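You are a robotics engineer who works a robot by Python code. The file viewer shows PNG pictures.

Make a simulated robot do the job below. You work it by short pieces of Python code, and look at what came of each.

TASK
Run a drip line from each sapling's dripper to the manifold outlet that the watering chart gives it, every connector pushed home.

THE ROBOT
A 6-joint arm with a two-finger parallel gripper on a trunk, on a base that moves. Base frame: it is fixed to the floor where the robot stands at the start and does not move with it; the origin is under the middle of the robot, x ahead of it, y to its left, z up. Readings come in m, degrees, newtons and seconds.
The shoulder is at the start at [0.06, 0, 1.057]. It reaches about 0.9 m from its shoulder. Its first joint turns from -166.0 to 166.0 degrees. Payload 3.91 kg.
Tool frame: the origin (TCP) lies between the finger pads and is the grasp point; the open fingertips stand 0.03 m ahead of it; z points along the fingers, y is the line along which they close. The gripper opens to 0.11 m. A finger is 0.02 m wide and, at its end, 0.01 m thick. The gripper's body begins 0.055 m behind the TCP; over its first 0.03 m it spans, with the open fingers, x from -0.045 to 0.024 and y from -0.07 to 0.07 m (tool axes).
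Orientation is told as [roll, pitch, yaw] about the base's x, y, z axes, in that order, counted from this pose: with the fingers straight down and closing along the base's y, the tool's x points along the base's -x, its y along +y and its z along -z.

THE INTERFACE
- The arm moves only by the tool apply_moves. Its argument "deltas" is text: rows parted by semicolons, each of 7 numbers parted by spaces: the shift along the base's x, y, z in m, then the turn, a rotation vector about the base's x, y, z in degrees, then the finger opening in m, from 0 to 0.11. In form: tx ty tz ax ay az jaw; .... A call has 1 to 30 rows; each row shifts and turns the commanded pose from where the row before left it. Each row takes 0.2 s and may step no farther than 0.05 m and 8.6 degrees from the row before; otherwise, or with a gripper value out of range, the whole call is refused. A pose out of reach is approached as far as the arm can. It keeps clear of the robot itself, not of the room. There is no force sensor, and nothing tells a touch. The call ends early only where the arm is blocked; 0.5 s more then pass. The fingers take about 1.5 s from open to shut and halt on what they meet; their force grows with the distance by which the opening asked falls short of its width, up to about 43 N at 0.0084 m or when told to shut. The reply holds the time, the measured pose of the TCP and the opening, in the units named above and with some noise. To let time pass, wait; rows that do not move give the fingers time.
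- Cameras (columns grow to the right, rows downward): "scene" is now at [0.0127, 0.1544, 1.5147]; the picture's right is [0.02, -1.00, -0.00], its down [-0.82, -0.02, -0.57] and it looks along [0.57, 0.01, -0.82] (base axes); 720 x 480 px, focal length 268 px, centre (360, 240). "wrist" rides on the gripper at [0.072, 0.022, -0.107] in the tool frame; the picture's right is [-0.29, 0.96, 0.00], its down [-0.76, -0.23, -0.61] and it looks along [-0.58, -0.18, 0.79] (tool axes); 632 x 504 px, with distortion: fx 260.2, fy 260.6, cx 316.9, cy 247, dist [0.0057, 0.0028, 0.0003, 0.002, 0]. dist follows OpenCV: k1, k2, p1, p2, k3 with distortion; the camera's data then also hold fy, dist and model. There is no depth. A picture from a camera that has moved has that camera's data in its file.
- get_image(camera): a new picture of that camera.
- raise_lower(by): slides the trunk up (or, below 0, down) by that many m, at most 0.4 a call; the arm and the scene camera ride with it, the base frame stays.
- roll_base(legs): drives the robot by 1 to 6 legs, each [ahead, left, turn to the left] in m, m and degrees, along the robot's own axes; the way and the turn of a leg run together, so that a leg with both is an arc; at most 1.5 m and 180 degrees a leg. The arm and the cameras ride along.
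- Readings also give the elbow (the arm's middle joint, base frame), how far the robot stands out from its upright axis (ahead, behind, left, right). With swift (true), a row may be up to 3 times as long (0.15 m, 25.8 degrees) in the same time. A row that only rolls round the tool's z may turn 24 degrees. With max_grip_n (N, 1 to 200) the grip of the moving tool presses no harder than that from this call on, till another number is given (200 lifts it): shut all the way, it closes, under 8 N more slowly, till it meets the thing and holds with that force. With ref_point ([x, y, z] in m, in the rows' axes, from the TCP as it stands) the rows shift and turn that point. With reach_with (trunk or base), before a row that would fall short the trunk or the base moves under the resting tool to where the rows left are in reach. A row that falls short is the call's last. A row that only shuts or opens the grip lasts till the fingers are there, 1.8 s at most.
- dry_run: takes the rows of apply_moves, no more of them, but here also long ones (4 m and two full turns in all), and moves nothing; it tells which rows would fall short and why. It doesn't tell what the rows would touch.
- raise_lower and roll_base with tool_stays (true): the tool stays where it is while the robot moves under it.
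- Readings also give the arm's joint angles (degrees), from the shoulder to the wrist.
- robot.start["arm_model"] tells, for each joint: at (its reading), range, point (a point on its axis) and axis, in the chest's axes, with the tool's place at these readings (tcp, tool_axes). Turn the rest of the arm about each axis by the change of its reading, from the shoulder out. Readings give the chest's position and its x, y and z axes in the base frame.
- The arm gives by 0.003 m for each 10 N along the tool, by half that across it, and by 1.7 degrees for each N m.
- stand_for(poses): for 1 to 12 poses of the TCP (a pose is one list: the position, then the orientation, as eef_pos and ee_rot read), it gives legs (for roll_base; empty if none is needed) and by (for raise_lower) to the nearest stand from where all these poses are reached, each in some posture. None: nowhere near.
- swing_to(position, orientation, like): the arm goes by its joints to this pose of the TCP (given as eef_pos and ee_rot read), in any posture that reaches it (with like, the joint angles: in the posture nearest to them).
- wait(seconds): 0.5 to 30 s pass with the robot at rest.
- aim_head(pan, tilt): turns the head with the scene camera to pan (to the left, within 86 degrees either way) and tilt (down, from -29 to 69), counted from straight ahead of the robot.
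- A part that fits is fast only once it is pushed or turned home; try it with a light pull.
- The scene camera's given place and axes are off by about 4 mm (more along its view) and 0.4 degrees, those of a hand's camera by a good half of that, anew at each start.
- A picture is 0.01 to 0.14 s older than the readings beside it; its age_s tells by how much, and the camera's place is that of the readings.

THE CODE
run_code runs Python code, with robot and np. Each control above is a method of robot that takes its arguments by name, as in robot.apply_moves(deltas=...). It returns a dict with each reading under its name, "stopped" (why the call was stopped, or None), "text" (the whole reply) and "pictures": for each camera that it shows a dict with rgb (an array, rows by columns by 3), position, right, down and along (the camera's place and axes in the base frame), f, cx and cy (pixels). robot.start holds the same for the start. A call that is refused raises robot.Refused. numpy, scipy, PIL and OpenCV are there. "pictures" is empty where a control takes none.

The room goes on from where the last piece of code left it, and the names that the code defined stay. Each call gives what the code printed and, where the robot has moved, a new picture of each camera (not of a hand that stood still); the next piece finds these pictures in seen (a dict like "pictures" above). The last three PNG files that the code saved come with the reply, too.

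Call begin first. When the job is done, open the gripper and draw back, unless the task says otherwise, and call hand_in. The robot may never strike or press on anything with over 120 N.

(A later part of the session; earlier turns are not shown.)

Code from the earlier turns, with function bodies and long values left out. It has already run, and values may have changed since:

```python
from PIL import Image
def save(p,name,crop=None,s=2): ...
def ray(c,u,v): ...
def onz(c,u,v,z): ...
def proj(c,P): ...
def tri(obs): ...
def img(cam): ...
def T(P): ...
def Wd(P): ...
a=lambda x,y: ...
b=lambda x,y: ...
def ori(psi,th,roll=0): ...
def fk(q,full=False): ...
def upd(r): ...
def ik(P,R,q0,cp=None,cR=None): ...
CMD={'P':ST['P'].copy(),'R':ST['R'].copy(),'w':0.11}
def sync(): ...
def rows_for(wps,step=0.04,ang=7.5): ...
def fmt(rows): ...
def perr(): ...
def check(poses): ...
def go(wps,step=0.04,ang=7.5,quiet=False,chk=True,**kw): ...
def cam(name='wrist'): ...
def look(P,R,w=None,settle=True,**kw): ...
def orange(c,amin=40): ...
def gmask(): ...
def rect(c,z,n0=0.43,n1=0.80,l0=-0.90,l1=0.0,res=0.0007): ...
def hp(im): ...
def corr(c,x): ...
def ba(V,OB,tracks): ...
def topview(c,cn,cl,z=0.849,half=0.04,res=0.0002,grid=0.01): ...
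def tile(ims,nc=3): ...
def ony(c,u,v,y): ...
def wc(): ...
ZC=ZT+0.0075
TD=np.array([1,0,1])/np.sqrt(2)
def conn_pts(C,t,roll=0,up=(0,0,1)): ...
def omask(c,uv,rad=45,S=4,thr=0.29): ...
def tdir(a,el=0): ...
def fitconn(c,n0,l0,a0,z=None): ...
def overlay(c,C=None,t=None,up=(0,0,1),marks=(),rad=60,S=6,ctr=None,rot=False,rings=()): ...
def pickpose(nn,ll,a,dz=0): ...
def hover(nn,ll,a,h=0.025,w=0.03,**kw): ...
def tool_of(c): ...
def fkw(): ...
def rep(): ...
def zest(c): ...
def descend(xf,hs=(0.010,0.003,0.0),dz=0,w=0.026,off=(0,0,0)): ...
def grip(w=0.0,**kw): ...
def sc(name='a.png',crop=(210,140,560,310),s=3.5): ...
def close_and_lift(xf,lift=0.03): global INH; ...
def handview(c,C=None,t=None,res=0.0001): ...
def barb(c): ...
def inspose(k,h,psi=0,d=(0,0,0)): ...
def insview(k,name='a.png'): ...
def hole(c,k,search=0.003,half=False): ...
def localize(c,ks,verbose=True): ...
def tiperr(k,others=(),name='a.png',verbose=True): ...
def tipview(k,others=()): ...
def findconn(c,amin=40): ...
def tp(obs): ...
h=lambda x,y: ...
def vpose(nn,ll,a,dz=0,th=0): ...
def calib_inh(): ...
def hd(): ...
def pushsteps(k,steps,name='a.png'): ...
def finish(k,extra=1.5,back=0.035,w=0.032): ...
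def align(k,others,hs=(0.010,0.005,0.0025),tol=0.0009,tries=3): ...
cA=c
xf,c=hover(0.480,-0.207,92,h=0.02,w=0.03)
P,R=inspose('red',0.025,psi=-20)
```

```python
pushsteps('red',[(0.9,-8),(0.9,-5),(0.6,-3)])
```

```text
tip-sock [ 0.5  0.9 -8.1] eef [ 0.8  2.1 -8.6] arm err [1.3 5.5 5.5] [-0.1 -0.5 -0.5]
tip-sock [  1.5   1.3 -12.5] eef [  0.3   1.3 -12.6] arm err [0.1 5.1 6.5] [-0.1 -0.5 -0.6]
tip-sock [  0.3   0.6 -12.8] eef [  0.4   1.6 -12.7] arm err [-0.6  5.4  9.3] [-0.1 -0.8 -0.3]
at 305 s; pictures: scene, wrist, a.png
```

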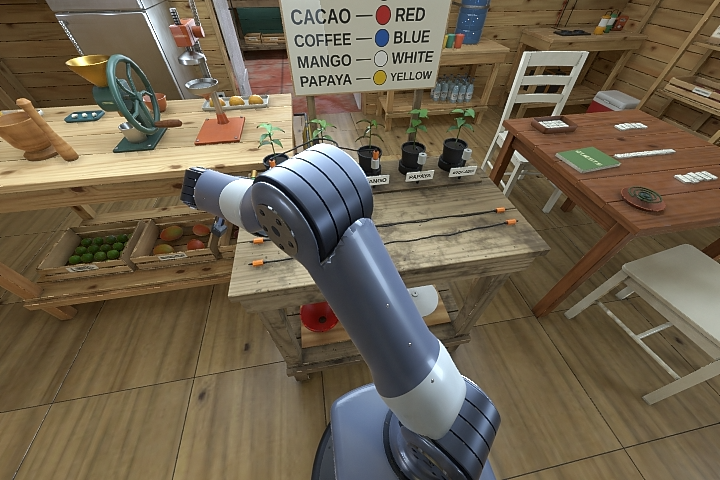

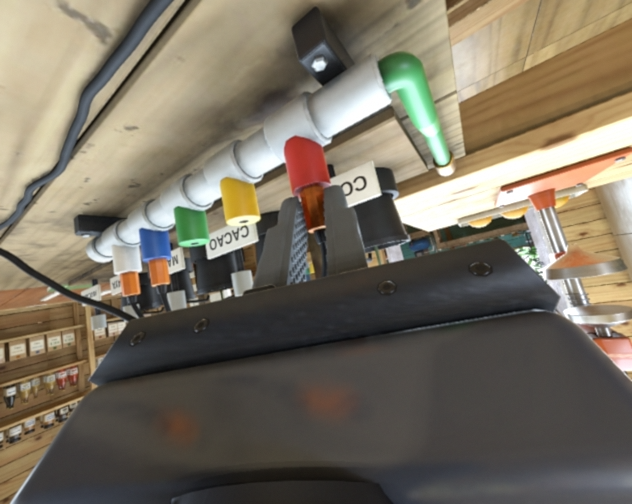

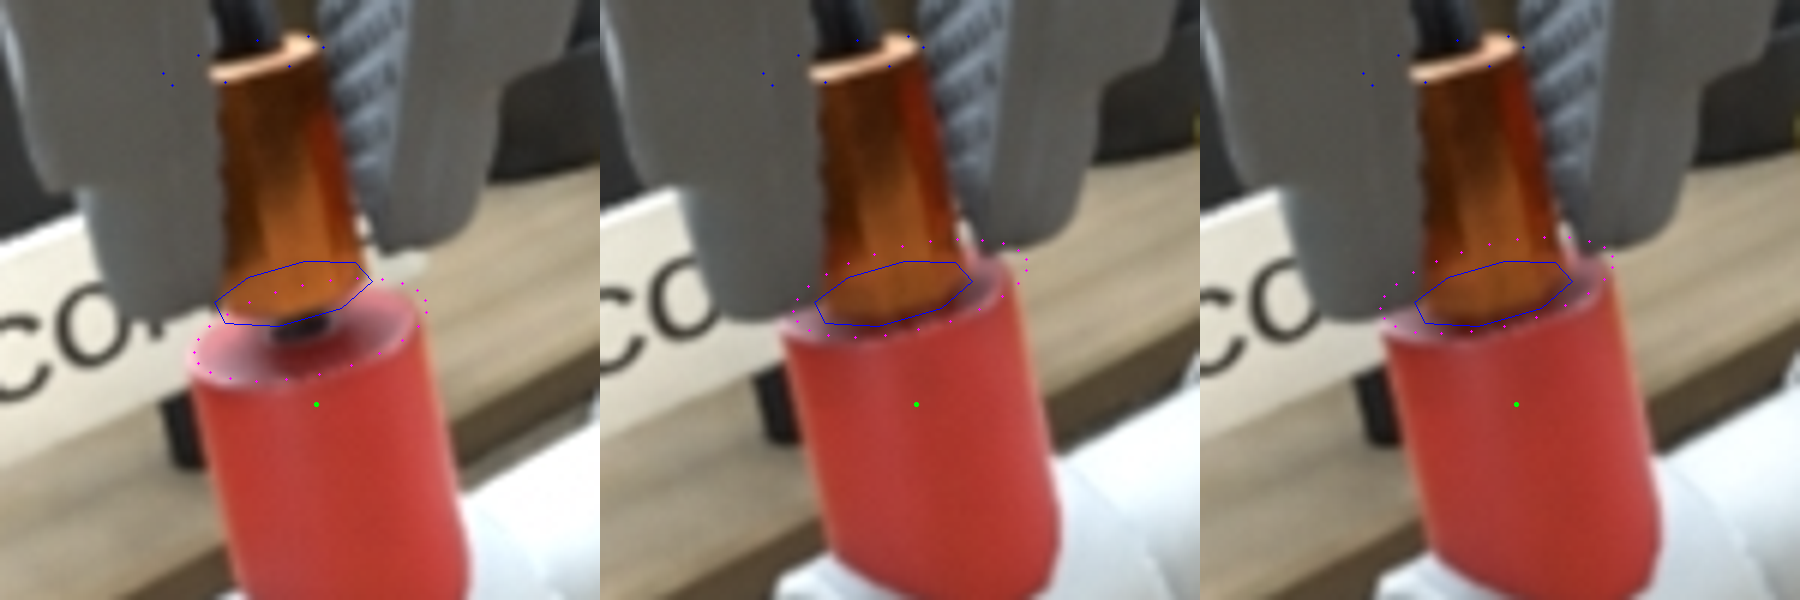

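```python
finish('red',extra=1.0)
go([(CMD['P']-hd()*0.04+[0,0.005,0.03],),([0.57,-0.09,1.12],ori(-15,25)),([0.50,-0.28,1.12],ori(25,5)),([0.52,-0.40,1.04],ori(70,-30))])
upd(robot.wait(seconds=0.5));c=wc();findconn(c);s=sc('b.png')
Image.fromarray(topview(c,0.55,-0.44,z=ZC,half=0.12,res=0.0003,grid=0.02)).save('c.png')
```

```text
tip-sock [  0.3   0.6 -12.9] eef [  0.4   1.5 -12.7] arm err [-0.9  5.6 10.3] [-0.1 -0.8 -0.4]
tip-sock [  0.3  -0.6 -13.4] eef [  0.3   1.4 -12.7] arm err [2.  4.5 0.7] [-0.  -0.3 -0.5]
tip-sock [  0.6   0.3 -13. ] eef [  0.3   1.5 -12.5] arm err [ 3.   4.2 -1.9] [ 0.2  0.3 -0.4]
tip-sock [  0.4   0.7 -12.1] eef [  0.3   1.5 -12.3] arm err [2.  4.5 2.6] [ 0.1 -0.3 -0.4]
t 312.1 P [ 0.6301 -0.1021  0.9467] err mm [1.3 2.7 3. ] deg [ 0.   0.3 -0.5] w 0.0321 q [-43.6  39.9  68.3 -47.7  59.   85.1] cz 0.926
t 317.1 P [ 0.5197 -0.3959  1.0424] err mm [-0.3  4.1  2.4] deg [-0.2 -0.4 -0.5] w 0.0321 q [-14.4  23.2  70.8 -25.1 102.8 -57. ] cz 0.926
  orange at [341. 227.] [ 0.5251 -0.3863  0.8482] 74
at 318 s; pictures: scene, wrist, a.png, b.png, c.png
```

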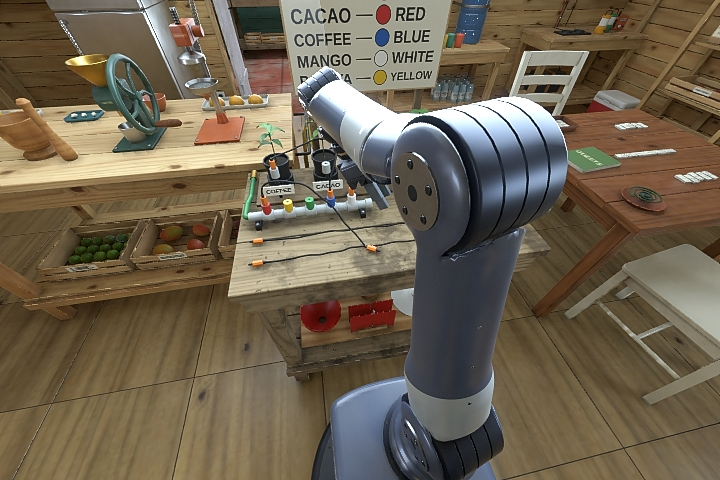

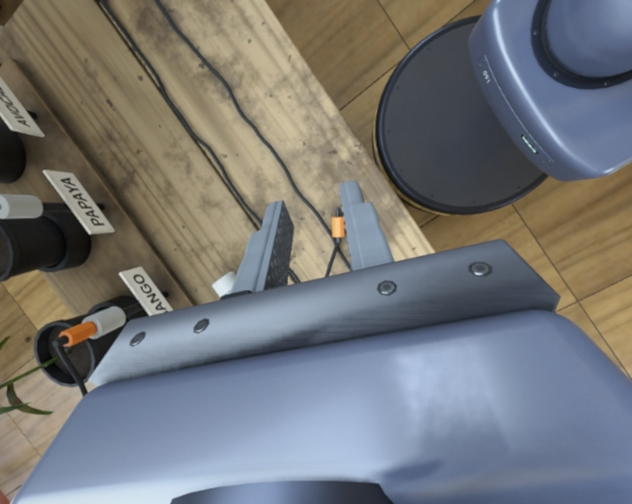

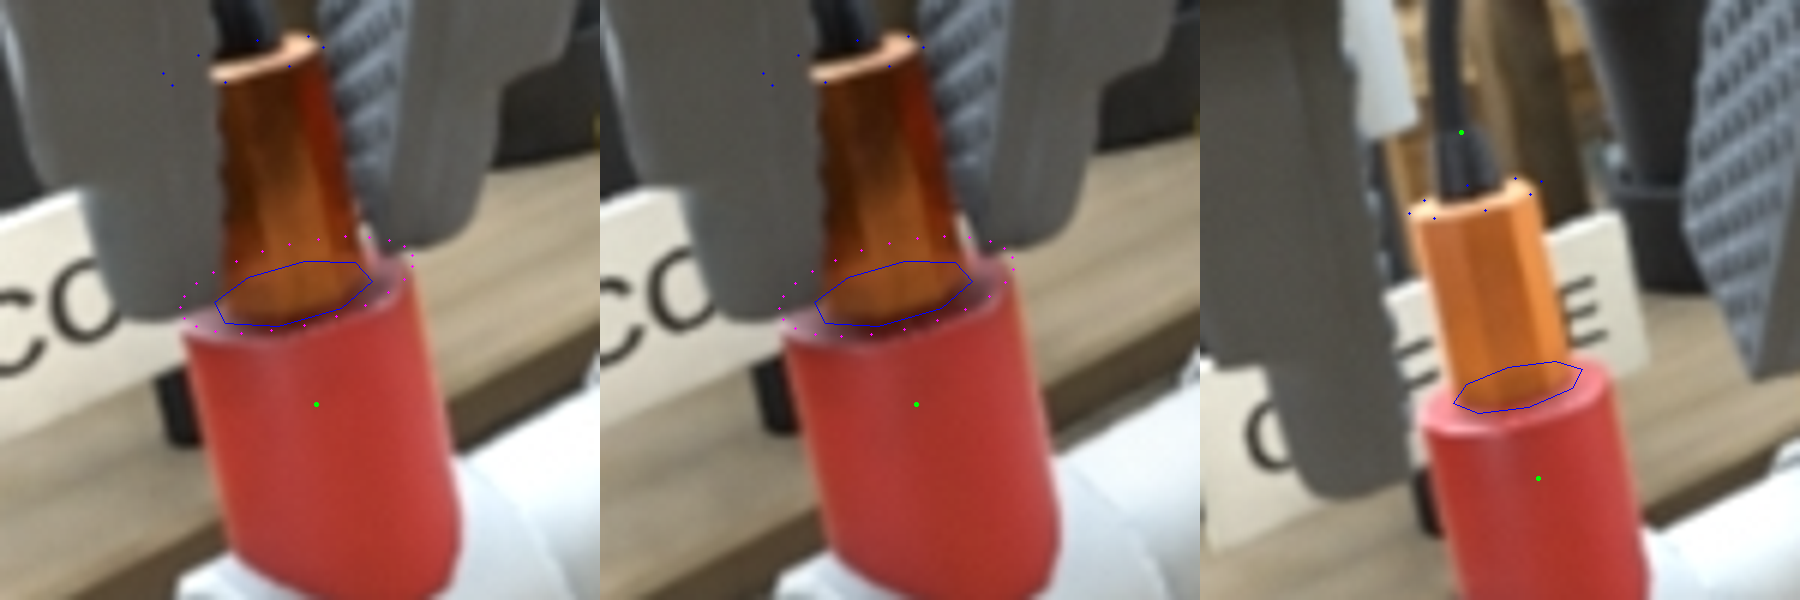

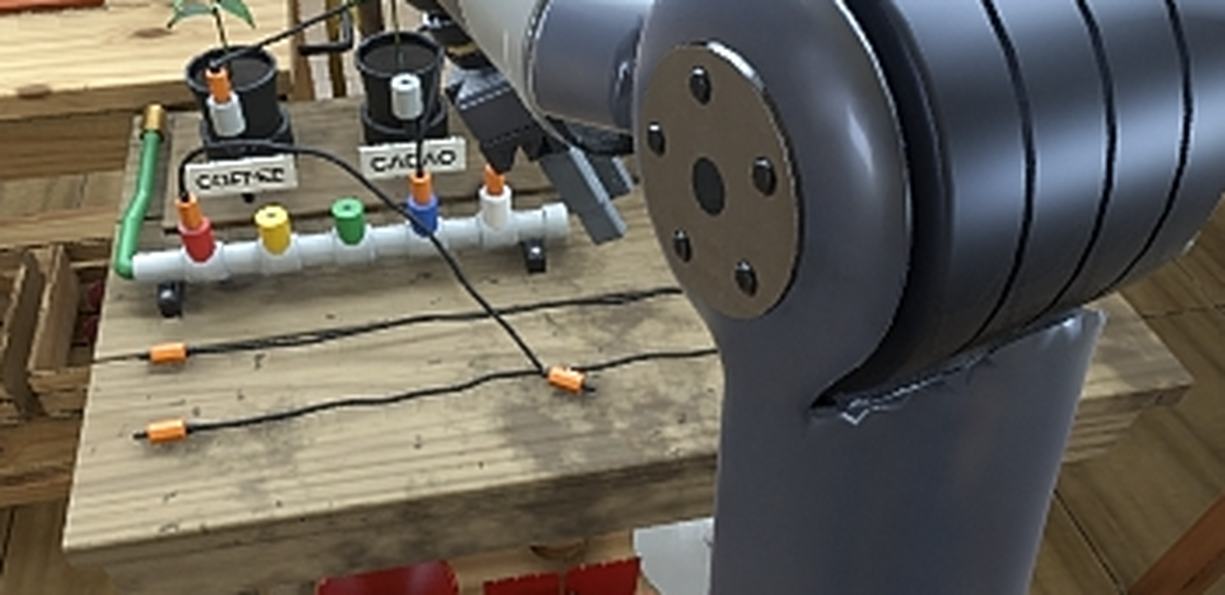

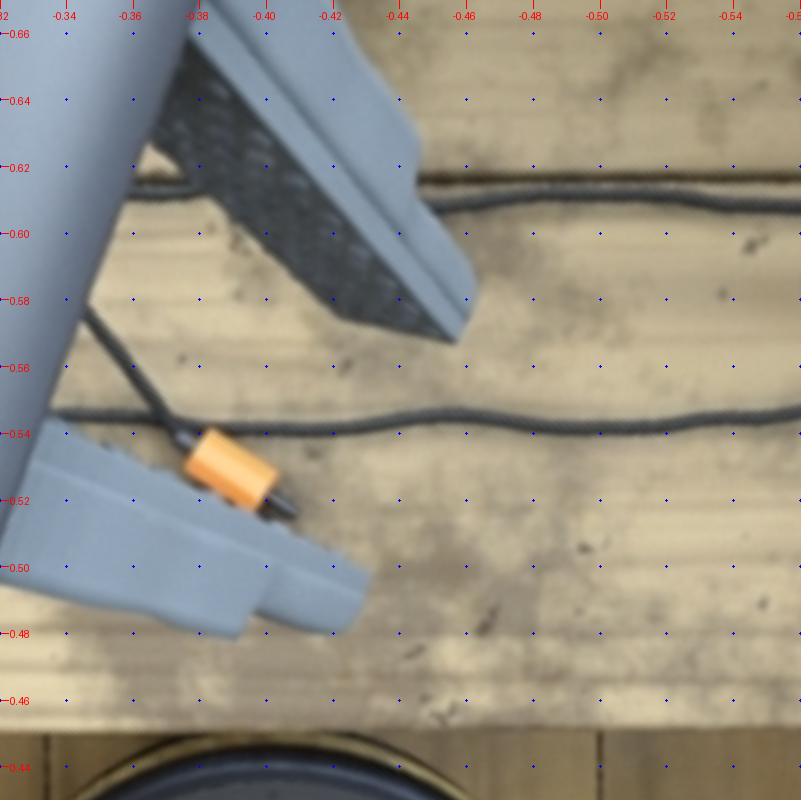

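```python
P,R=pickpose(0.529,-0.390,-113)
go([(P+[0,0,0.06],R,0.03),(P+[0,0,0.018],R)],step=0.015);upd(robot.wait(seconds=0.5))
c=wc();xf,e=fitconn(c,0.529,-0.390,-123);print(xf,e)
Image.fromarray(overlay(c,np.array([xf[0],xf[1],ZC]),tdir(xf[2]))).save('a.png');s=sc('b.png')
```

```text
t 320.2 P [ 0.5378 -0.3715  0.889 ] err mm [2.6 3.8 2.2] deg [-0.3 -0.5  0.1] w 0.03 q [-20.2  42.1  75.7 -31.6  95.4 -40. ] cz 0.926
[   0.5275   -0.3898 -124.3121   -1.4584] 0.4974762117388739
at 321 s; pictures: scene, wrist, a.png, b.png
```

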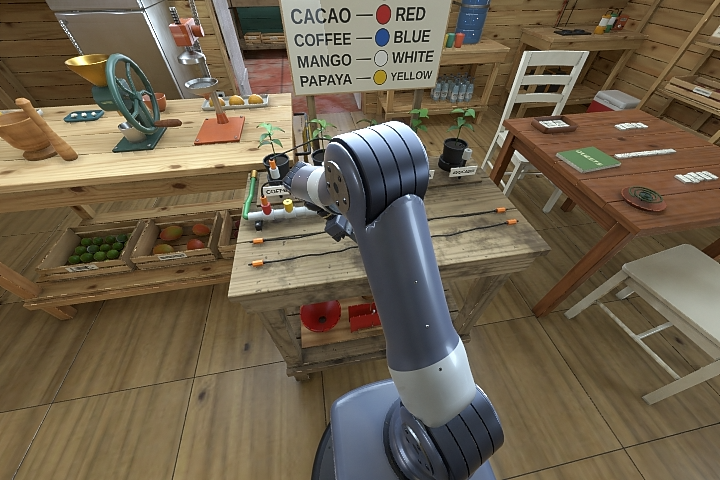

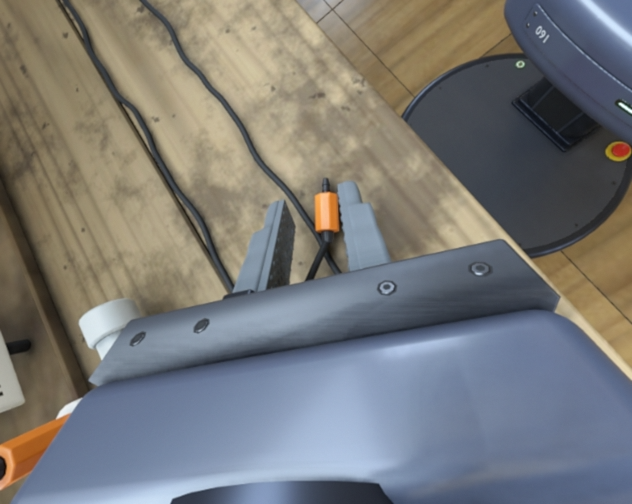

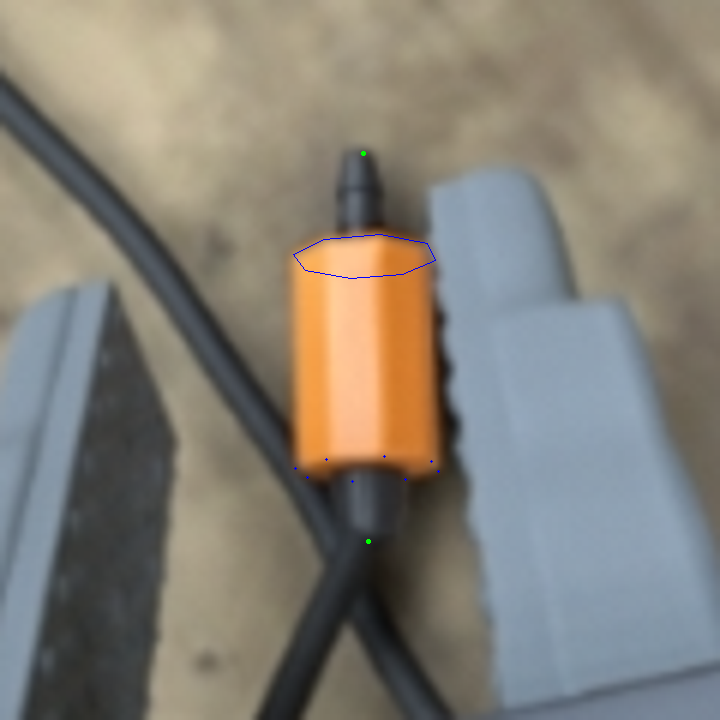

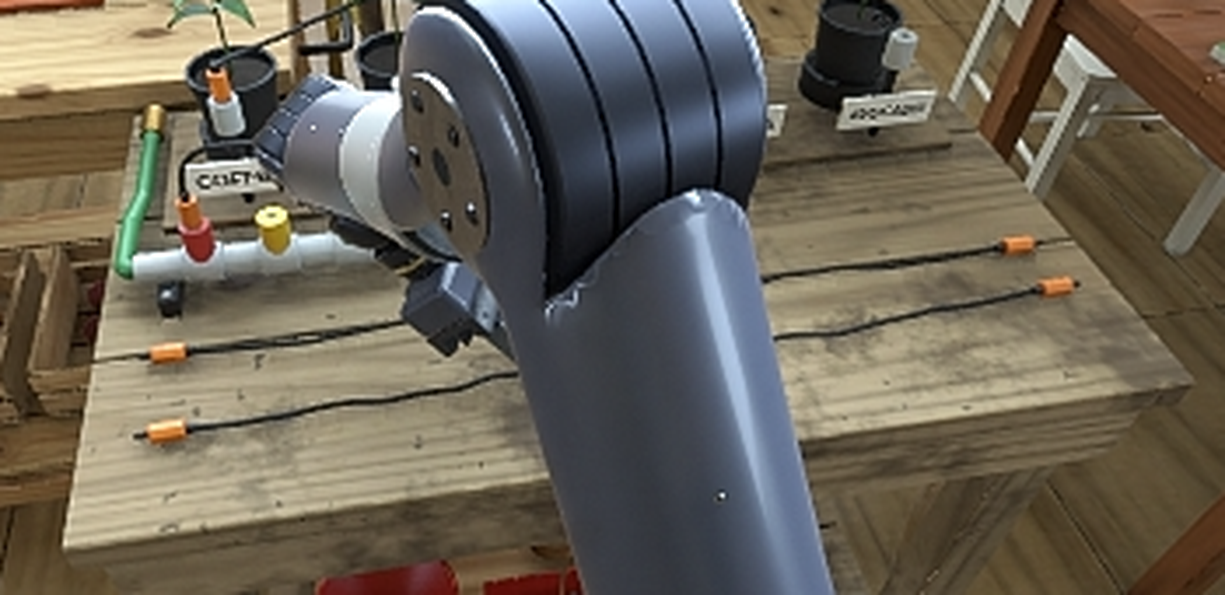

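```python
xf[2]=-115
Ct=descend(xf,hs=(0.006,0.0),dz=0.003,w=0.029)
grip(0)
z0=CMD['P'][2]
P,R=pickpose(0.501,-0.380,-112);P[2]=z0;P[:2]-=perr()[0][:2]/1000
go([(CMD['P']+[0,0,0.006],),(P+[0,0,0.006],R),(P+[0,0,0.0005],)],step=0.01)
grip(0.03)
go([(CMD['P']+[0,0,0.012],)],step=0.008);upd(robot.wait(seconds=0.5))
c=wc();xf,e=fitconn(c,0.501,-0.380,-112);print(xf,e)
Ct=descend(xf,hs=(0.005,0.0),dz=0.0,w=0.03,off=-0.0012*tdir(xf[2]))
```

```text
h 0.006 fit [   0.5275   -0.3898 -124.3367   -1.4942] 0.49 move [ -3.9  -2.7 -11.5]
h 0.0 fit [   0.5288   -0.3891 -124.901    -1.5846] 0.48 move [ 0.4  0.1 -5.1]
in tool [-6.2  0.5 28.1] fit [   0.5268   -0.3892 -124.8403   -1.8239] 0.43 z 0.8725218731346129 0.8722999999999999
t 322.9 P [ 0.5336 -0.3752  0.8735] err mm [1.9 2.7 3.2] deg [-0.3 -0.6  0.3] w 0.0136 q [-19.6  43.2  76.9 -30.7  93.9 -37.8] cz 0.926
t 324.2 P [ 0.5073 -0.3663  0.8714] err mm [2.2 1.5 0.6] deg [-0.2 -0.5 -0.1] w 0.0135 q [-22.3  39.8  83.  -30.6  91.6 -36.4] cz 0.926
t 325.0 P [ 0.5074 -0.3666  0.8714] err mm [2.3 1.3 0.6] deg [-0.2 -0.5 -0.1] w 0.0303 q [-22.2  39.8  83.  -30.6  91.6 -36.5] cz 0.926
t 325.9 P [ 0.5061 -0.3638  0.8846] err mm [1.  4.1 1.8] deg [-0.2 -0.5 -0.1] w 0.0303 q [-22.3  38.7  82.4 -30.6  93.1 -37.3] cz 0.926
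[   0.4999   -0.3814 -114.8605   -2.0696] 0.5131823711155158
h 0.005 fit [   0.4999   -0.3813 -114.7336   -2.0766] 0.52 move [ -0.4   0.1 -10.4]
h 0.0 fit [   0.499    -0.3792 -115.3716   -2.4184] 0.69 move [ 0.5 -0.3 -4.8]
in tool [-3.2 -0.  27.4] fit [   0.5003   -0.381  -116.4801   -2.5089] 1.26 z 0.8698568126978728 0.8695999999999999
at 328 s; pictures: scene, wrist, a.png
```

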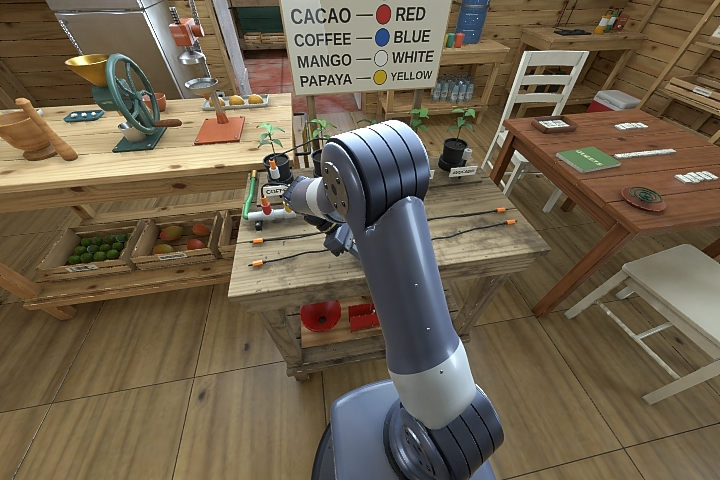

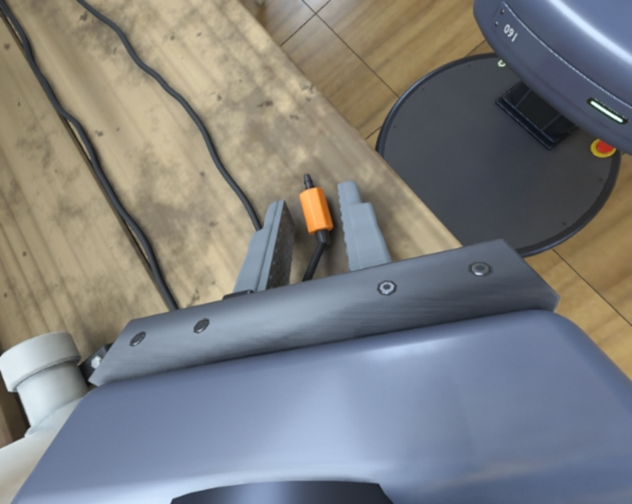

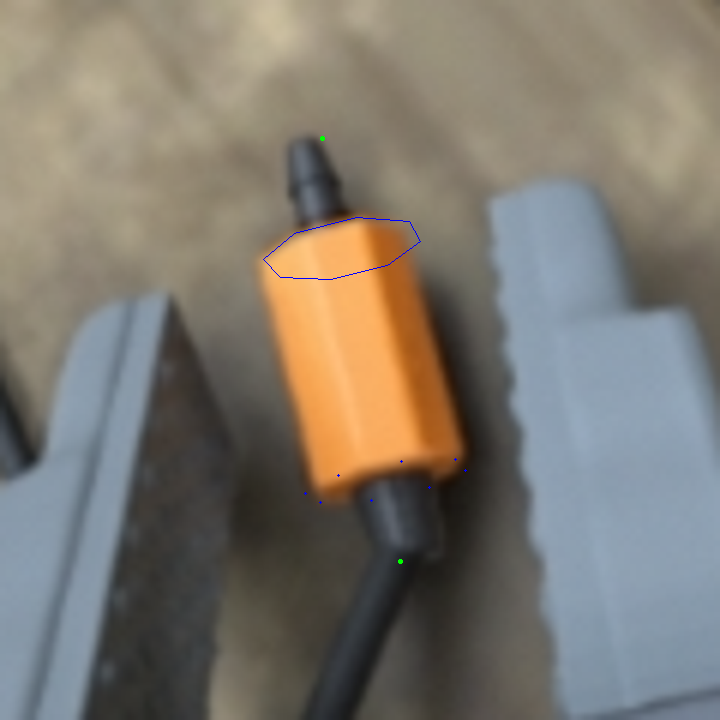

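```python
go([(CMD['P']+[0,0,-0.001],)],chk=False,quiet=True);upd(robot.wait(seconds=0.5))
close_and_lift(xf);INH['t']=TD.copy();calib_inh()
def curve3d(c1,p1,c2,p2):
    p2=np.array(p2,float);d=np.concatenate([np.linspace(p2[i],p2[i+1],20) for i in range(len(p2)-1)]);out=[]
    for u,v in p1:
        best=min((np.abs(tri([(c1,u,v),(c2,*q)])[1]).sum(),i) for i,q in enumerate(d[::2]))
        out.append(np.r_[tri([(c1,u,v),(c2,*d[::2][best[1]])])[0],best[0]])
    return np.array(out)
f1=lambda L:[(230+x/5-.5,100+y/5-.5) for x,y in L];f2=lambda L:[(631.5-x/2.2,329.5-y/2.2) for x,y in L]
print(curve3d(s,f1([(500,440),(505,380),(520,320),(537,260),(537,225),(515,203),(470,192),(420,198),(350,228)]),cA,f2([(745,380),(746,320),(750,260),(752,200),(740,165),(700,155),(650,163),(600,187),(505,243)])))
print(curve3d(s,f1([(603,430),(590,370),(570,315),(540,280),(503,243),(560,238)]),cA,f2([(850,345),(835,300),(810,255),(780,227),(740,205),(700,193),(740,186),(795,186)])))
```

```text
in tool [-2.3  0.7 27. ]
t 329.5 P [ 0.5074 -0.365   0.8681] err mm [2.1 3.1 1.5] deg [-0.5 -0.3  0.1] w 0.014 q [-21.7  41.1  81.7 -29.4  92.8 -35. ] cz 0.926
t 331.0 P [ 0.5059 -0.3651  0.8986] err mm [0.6 3.  2. ] deg [-0.5 -0.3  0.2] w 0.014 q [-21.8  38.2  80.6 -29.5  96.3 -36.9] cz 0.926
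{'y': np.float64(0.32), 'w': [np.float64(2.7), np.float64(4.9), np.float64(5.3), np.float64(4.8)], 'tip': np.float64(25.2), 'front': np.float64(15.6), 'rear': np.float64(-9.7)}
[-0.0016  0.0003  0.0276] [0.7071 0.     0.7071]
[[ 0.6662 -0.2947  0.9569  1.7   ]
 [ 0.6666 -0.2997  0.9928  0.4   ]
 [ 0.6863 -0.3112  1.0141  0.7   ]
 [ 0.7205 -0.3249  1.0275  0.4   ]
 [ 0.7516 -0.3287  1.0305  0.2   ]
 [ 0.7985 -0.3208  1.0199  0.6   ]
 [ 0.8482 -0.2983  1.0025  0.6   ]
 [ 0.9287 -0.2679  0.9604  0.5   ]
 [ 0.9283 -0.2185  0.9444  0.8   ]]
[[ 0.6648 -0.3502  0.9583  2.5   ]
 [ 0.6726 -0.3447  0.99    0.2   ]
 [ 0.702  -0.3388  1.0054  0.5   ]
 [ 0.7257 -0.3262  1.0132  0.2   ]
 [ 0.7817 -0.3116  1.0039  1.5   ]
 [ 0.8719 -0.3529  0.955   0.1   ]]
at 331 s; pictures: scene, wrist, a.png
```

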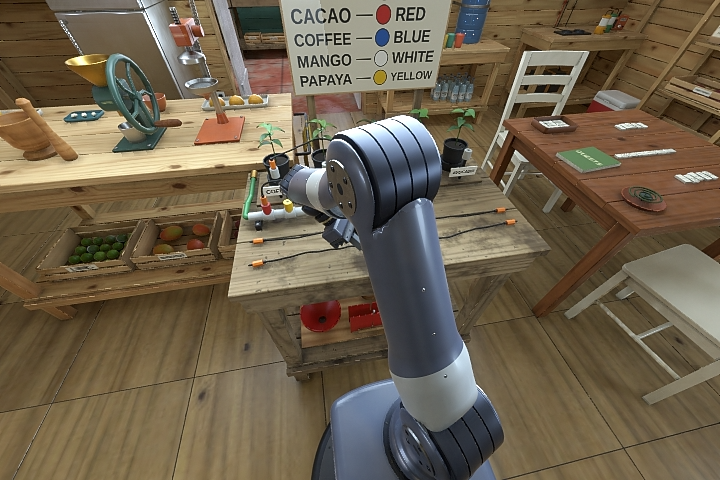

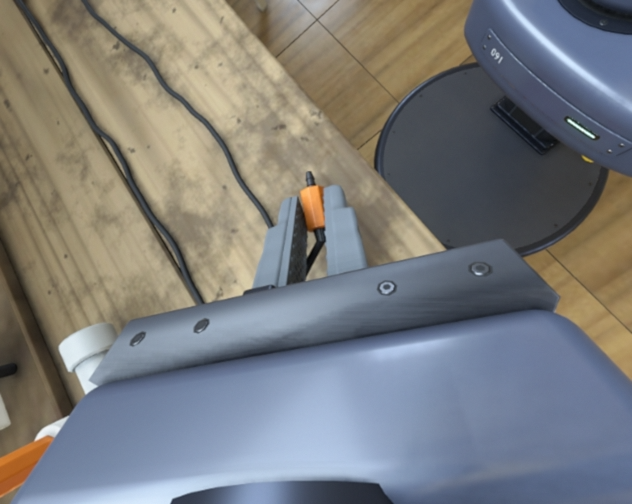

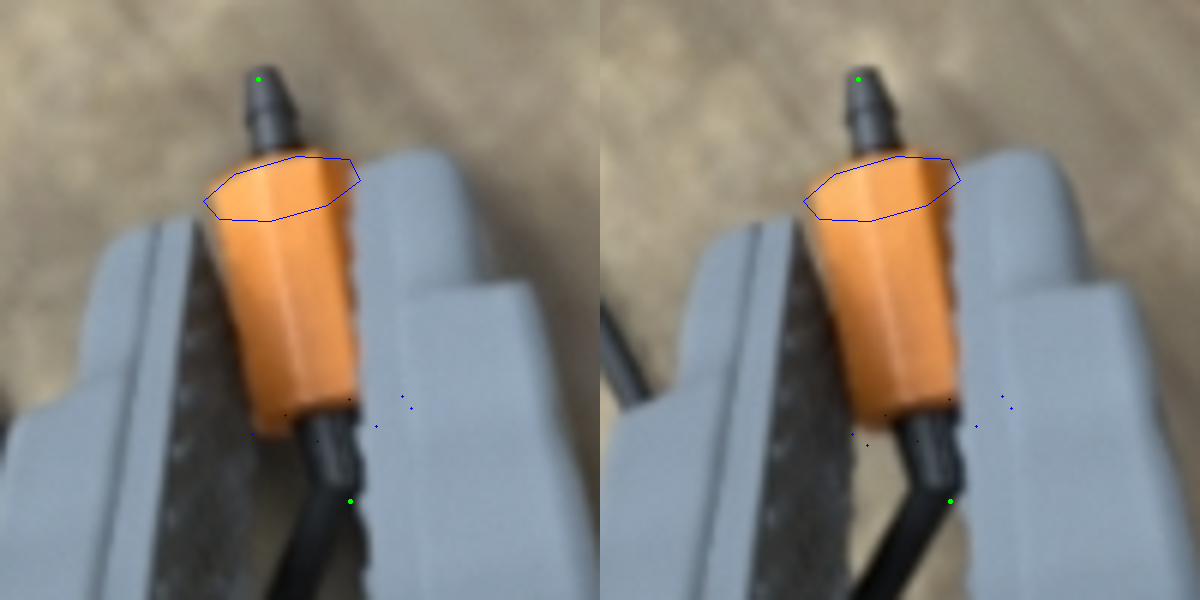

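```python
P,R=inspose('d2',0.018,psi=-20)
go([([0.51,-0.36,0.98],ori(55,-20)),([0.54,-0.31,1.04],ori(15,25)),([0.62,-0.265,1.04],ori(-12,43)),([0.70,-0.268,1.025],R)],0.02,6)
upd(robot.wait(seconds=0.5));c=wc();save(np.rot90(c['rgb'][:330],2).copy(),'a.png',None,2.2)
```

```text
t 336.6 P [ 0.7041 -0.2685  1.0262] err mm [ 4.1 -0.5  1.2] deg [ 0.2  0.3 -0.6] w 0.014 q [-23.3  31.   67.8 -38.1  52.4  60.1] cz 0.926
at 337 s; pictures: scene, wrist, a.png
```

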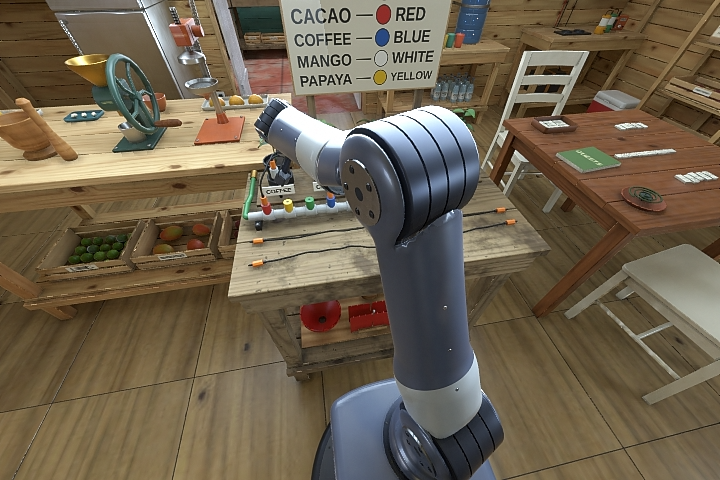

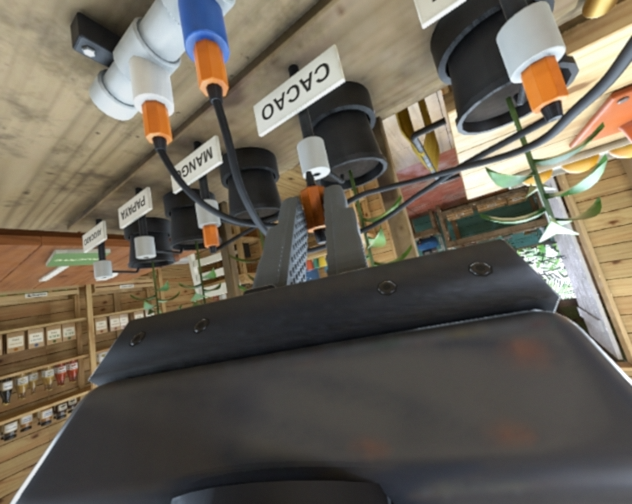

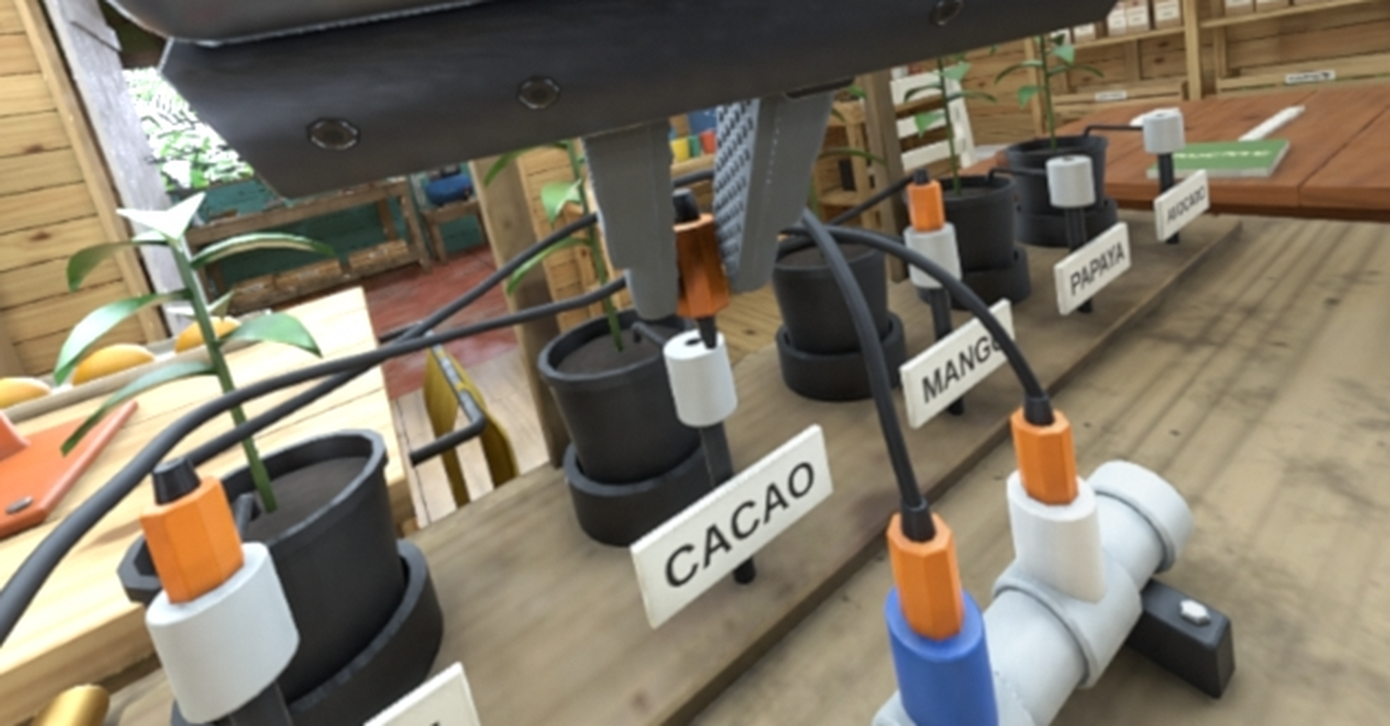

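```python
go([(P-np.array([0.003,0,0]),R)],0.012);upd(robot.wait(seconds=0.5))
e=align('d2',[],hs=(0.009,0.005,0.0025))
c=wc();save(np.rot90(c['rgb'][:330],2).copy(),'b.png',None,2.2)
```

```text
t 338.8 P [ 0.7621 -0.2907  1.0203] err mm [3.4 3.  1.9] deg [-0.  -0.1 -0.5] w 0.014 q [-18.6  38.5  57.4 -34.8  51.7  53.3] cz 0.926
tip-sock [ 0.3  2.  18.5] axis [ 0.001  0.    -1.   ]
{'y': np.float64(-0.1), 'w': [np.float64(5.1), np.float64(4.8), np.float64(4.8), np.float64(4.2)], 'tip': np.float64(24.3), 'front': np.float64(14.5), 'rear': np.float64(-11.7)}
tip-sock [-1.7  0.7  9.5] axis [ 0.001 -0.002 -1.   ]
tip-sock [-1.4 -0.1  5. ] axis [ 0.001 -0.001 -1.   ]
tip-sock [ 0.8 -1.   1.9] axis [ 0.001  0.    -1.   ]
tip-sock [-0.1  1.   2.5] axis [-0.001 -0.001 -1.   ]
tip-sock [-0.1  1.1  2.5] axis [-0.001 -0.001 -1.   ]
tip-sock [ 0.4 -0.5  2.2] axis [ 0.001 -0.002 -1.   ]
at 346 s; pictures: scene, wrist, a.png, b.png
```

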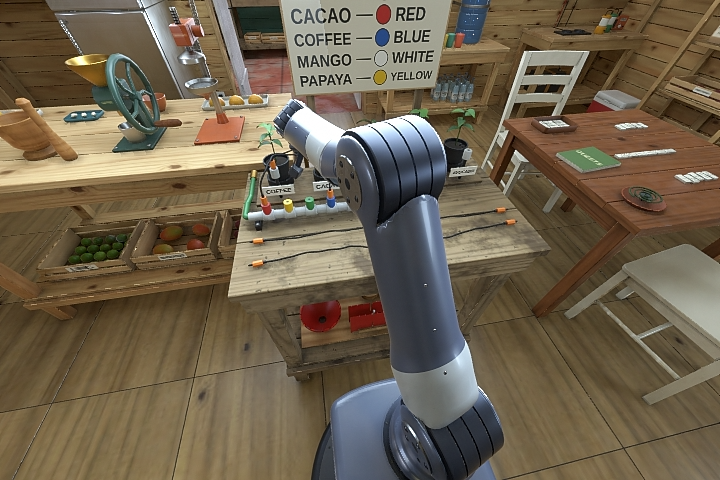

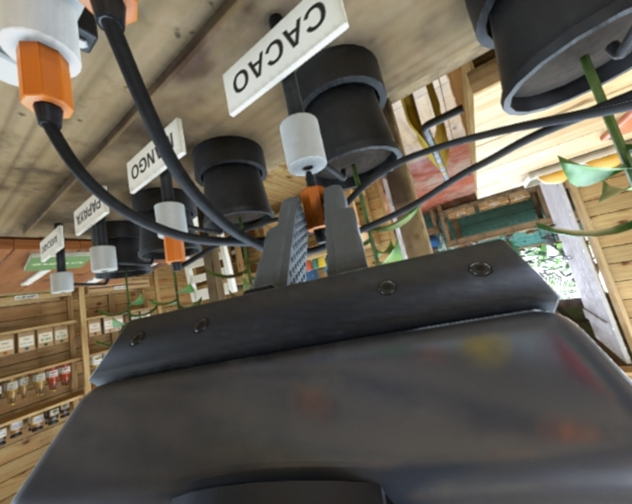

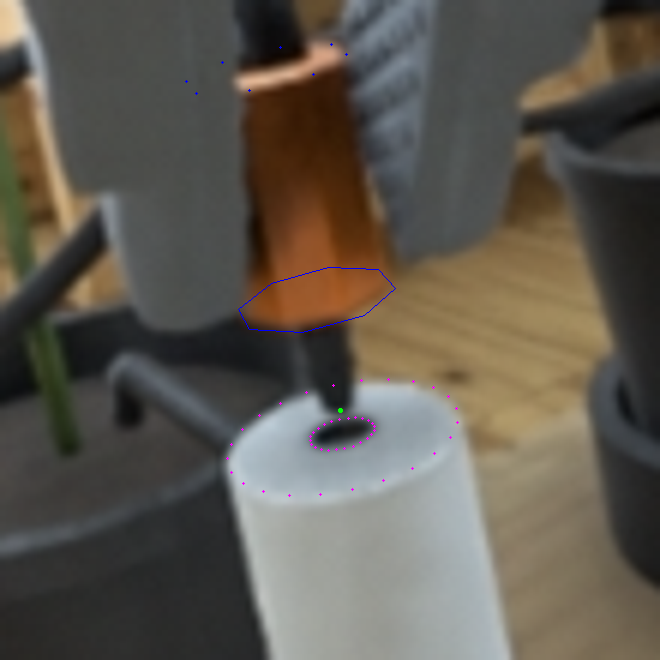

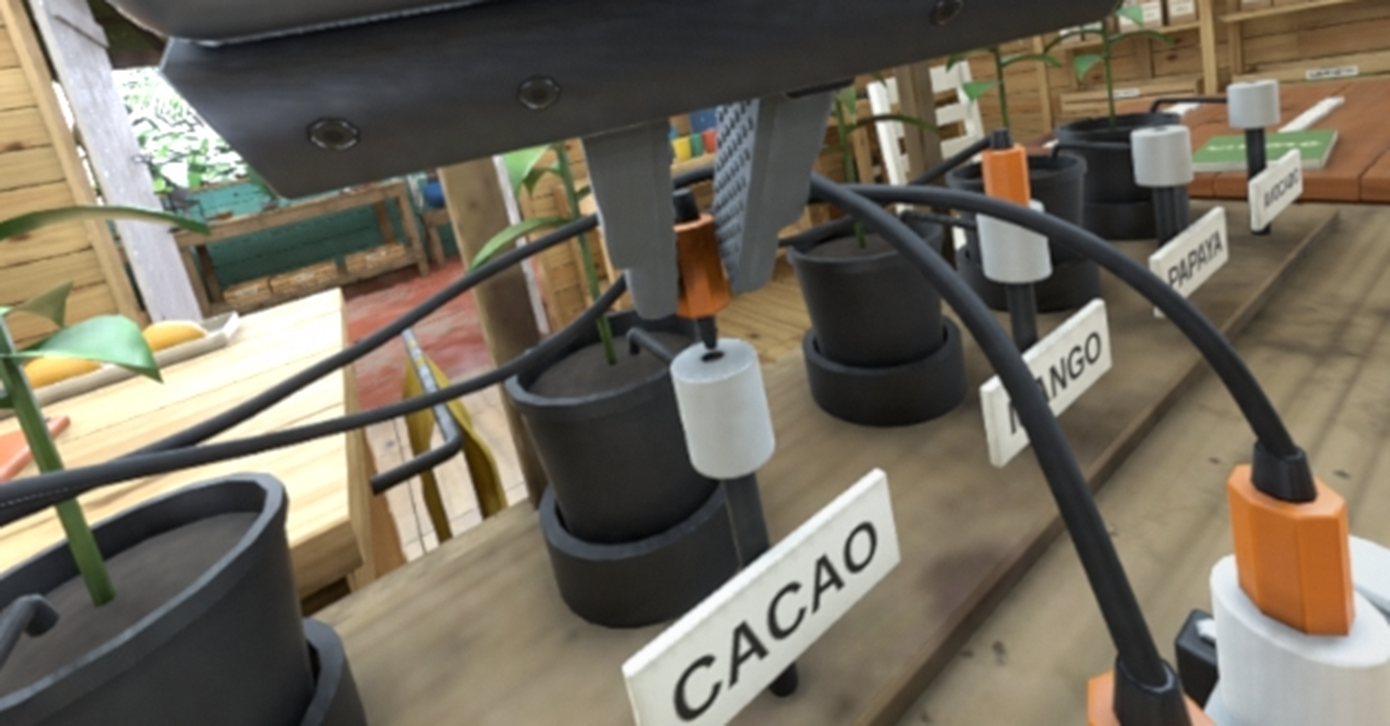

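```python
pushsteps('d2',[(0,-4),(0.0,-3)])
```

```text
tip-sock [-0.1 -0.3 -2.3] eef [ 1.6  1.2 -0.1] arm err [3.2 4.3 2.1] [-0.  -0.1 -0.5]
tip-sock [ 0.9  0.6 -3.6] eef [ 0.7  1.2 -2. ] arm err [2.1 4.2 3.1] [ 0.1 -0.4 -0.5]
at 348 s; pictures: scene, wrist, a.png
```

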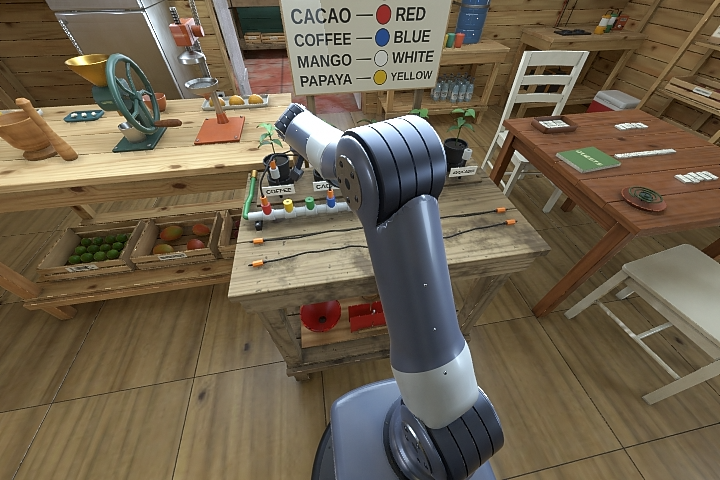

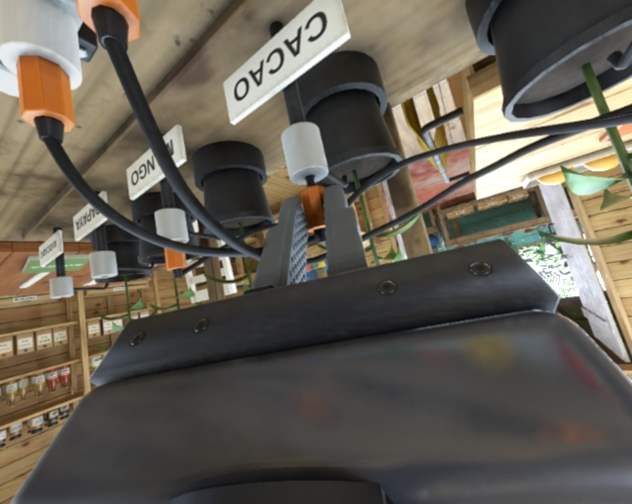

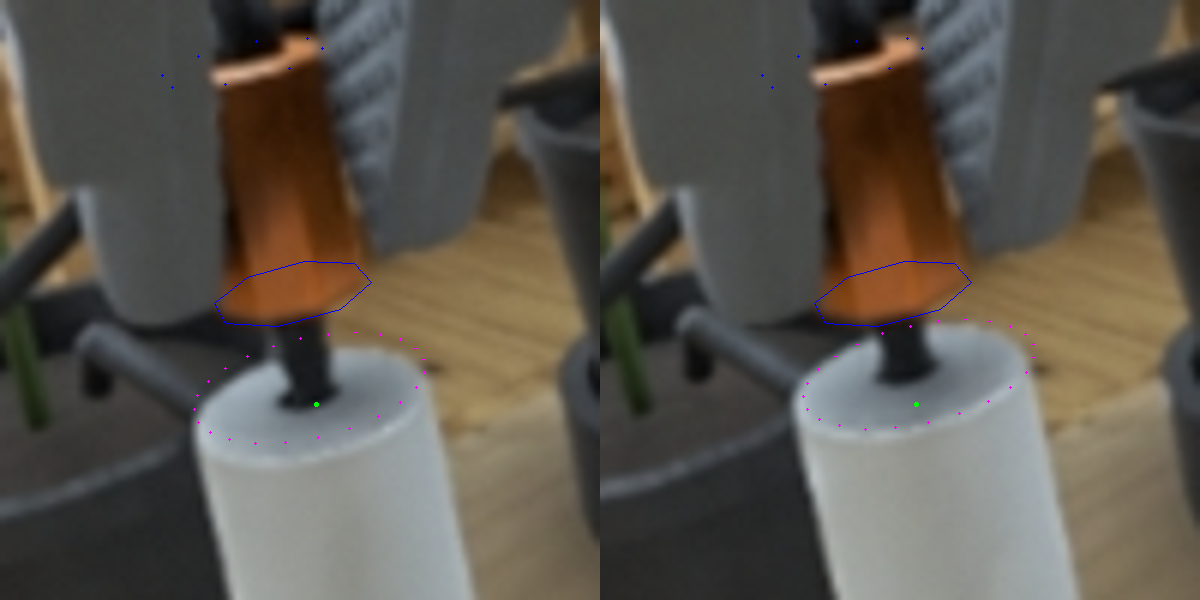

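```python
pushsteps('d2',[(0.9,-8),(0.9,-5.5),(0.6,-3)])
```

```text
tip-sock [-0.9  0.4 -7.8] eef [ 0.6  1.4 -8. ] arm err [1.1 4.6 5.1] [ 0.2 -0.5 -0.4]
tip-sock [  0.7   1.1 -11.9] eef [ -0.3   0.5 -10.9] arm err [-0.4  4.1  7.8] [ 0.1 -0.1 -0.5]
tip-sock [  0.    1.1 -11.4] eef [ -0.2   0.3 -11.1] arm err [-1.1  4.3 10.5] [-0.1 -0.4 -0.6]
at 352 s; pictures: scene, wrist, a.png
```

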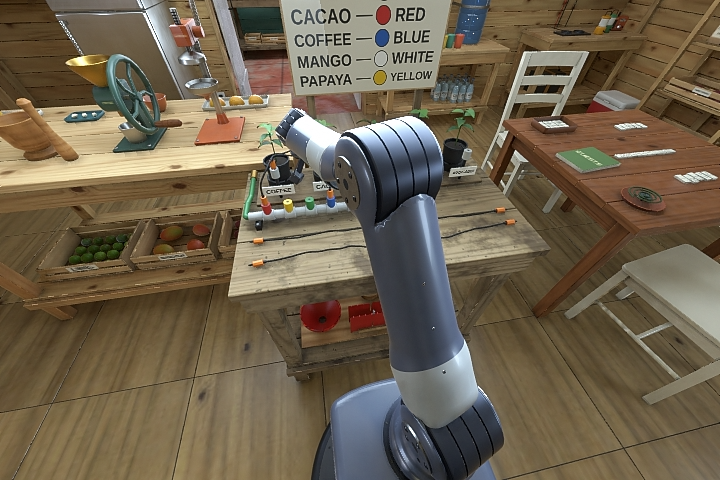

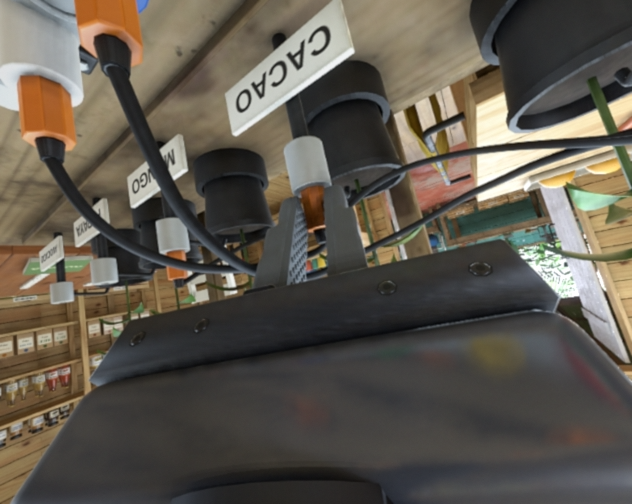

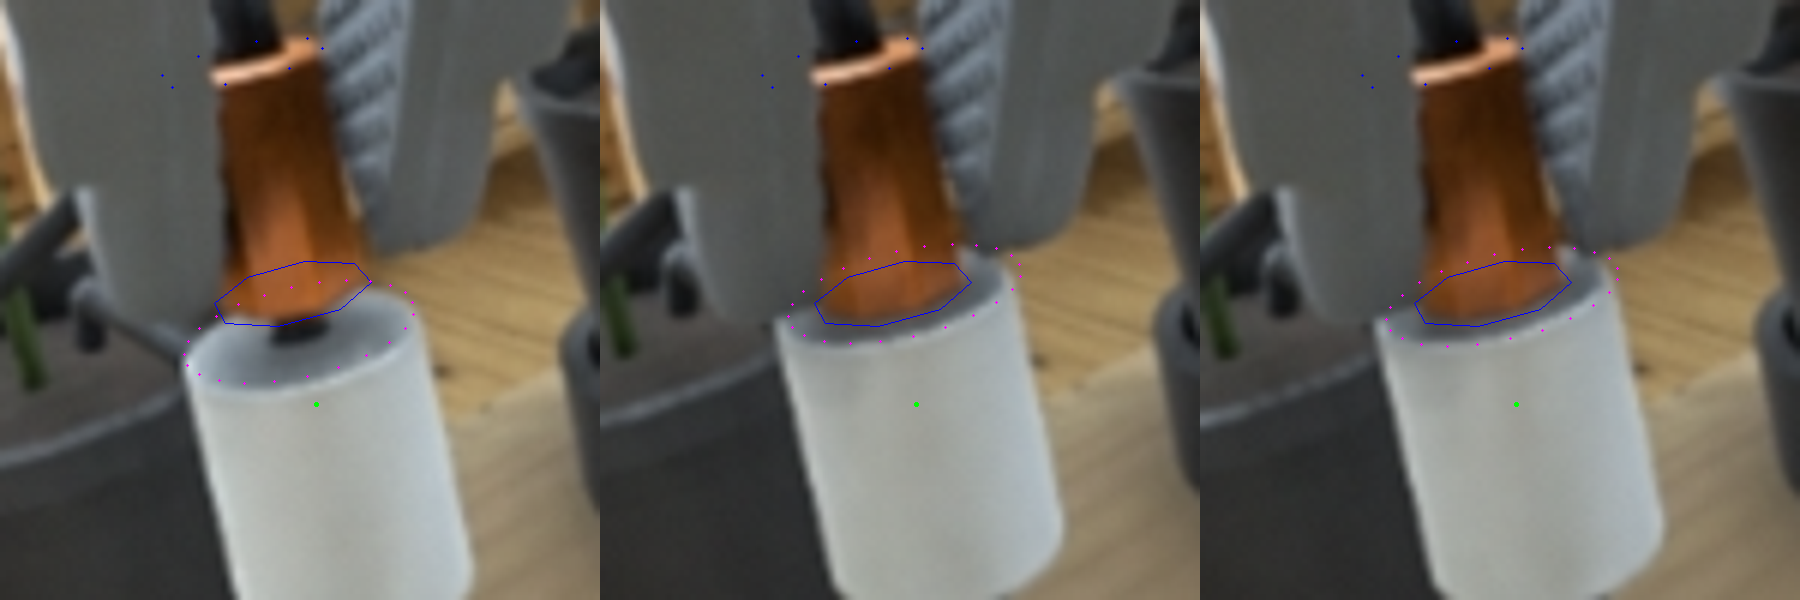

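```python
finish('d2',extra=0,w=0.027,back=0.03)
go([(CMD['P']-hd()*0.06+[0,0.01,0.05],),([0.60,-0.22,1.11],ori(-5,28),0.09)],step=0.02)
upd(robot.wait(seconds=0.5));c=wc();save(np.rot90(c['rgb'][:330],2).copy(),'b.png',None,2.2)
go([([0.55,-0.50,1.13],ori(35,10),0.03),([0.60,-0.75,1.02],ori(90,-45))])
upd(robot.wait(seconds=0.5));s=sc('c.png',(230,100,460,290),5);c=wc();findconn(c);findconn(s,10)
```

```text
tip-sock [  0.    1.1 -11.4] eef [ -0.2   0.3 -11.1] arm err [-1.1  4.3 10.5] [-0.1 -0.4 -0.6]
tip-sock [  0.7   1.3 -12.1] eef [ -0.2   0.4 -11. ] arm err [1.8 3.4 0.7] [ 0.   0.  -0.5]
tip-sock [ -0.9   1.3 -10.1] eef [  0.6   0.8 -10.2] arm err [ 3.4  3.4 -1.4] [ 0.1  0.2 -0.6]
tip-sock [  0.7   1.1 -10.8] eef [ 0.6  0.8 -9.9] arm err [2.6 3.7 3.3] [ 0.  -0.1 -0.5]
t 357.8 P [ 0.7341 -0.2826  0.9942] err mm [2.6 3.6 1. ] deg [-0.1 -0.2 -0.6] w 0.0271 q [-20.5  35.8  66.1 -38.8  48.   59.9] cz 0.927
t 360.9 P [ 0.6042 -0.2174  1.1123] err mm [4.2 2.6 2.3] deg [-0.3  0.1 -0.6] w 0.0896 q [-27.8  21.   61.1 -15.7  74.8  34.5] cz 0.927
t 366.0 P [ 0.6042 -0.7481  1.0213] err mm [4.2 1.9 1.3] deg [-0.1 -0.4  0.1] w 0.0301 q [ 21.6  36.   61.5 -44.8  69.3 -99.7] cz 0.926
  orange at [376. 196.] [ 0.5562 -0.8081  0.8482] 292
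  orange at [330. 209.] [ 0.6108 -0.8078  0.8482] 251
  orange at [257. 241.] [ 0.6079 -0.0813  0.8482] 22
  orange at [257. 263.] [ 0.5286 -0.0872  0.8482] 26
at 367 s; pictures: scene, wrist, a.png, b.png, c.png
```

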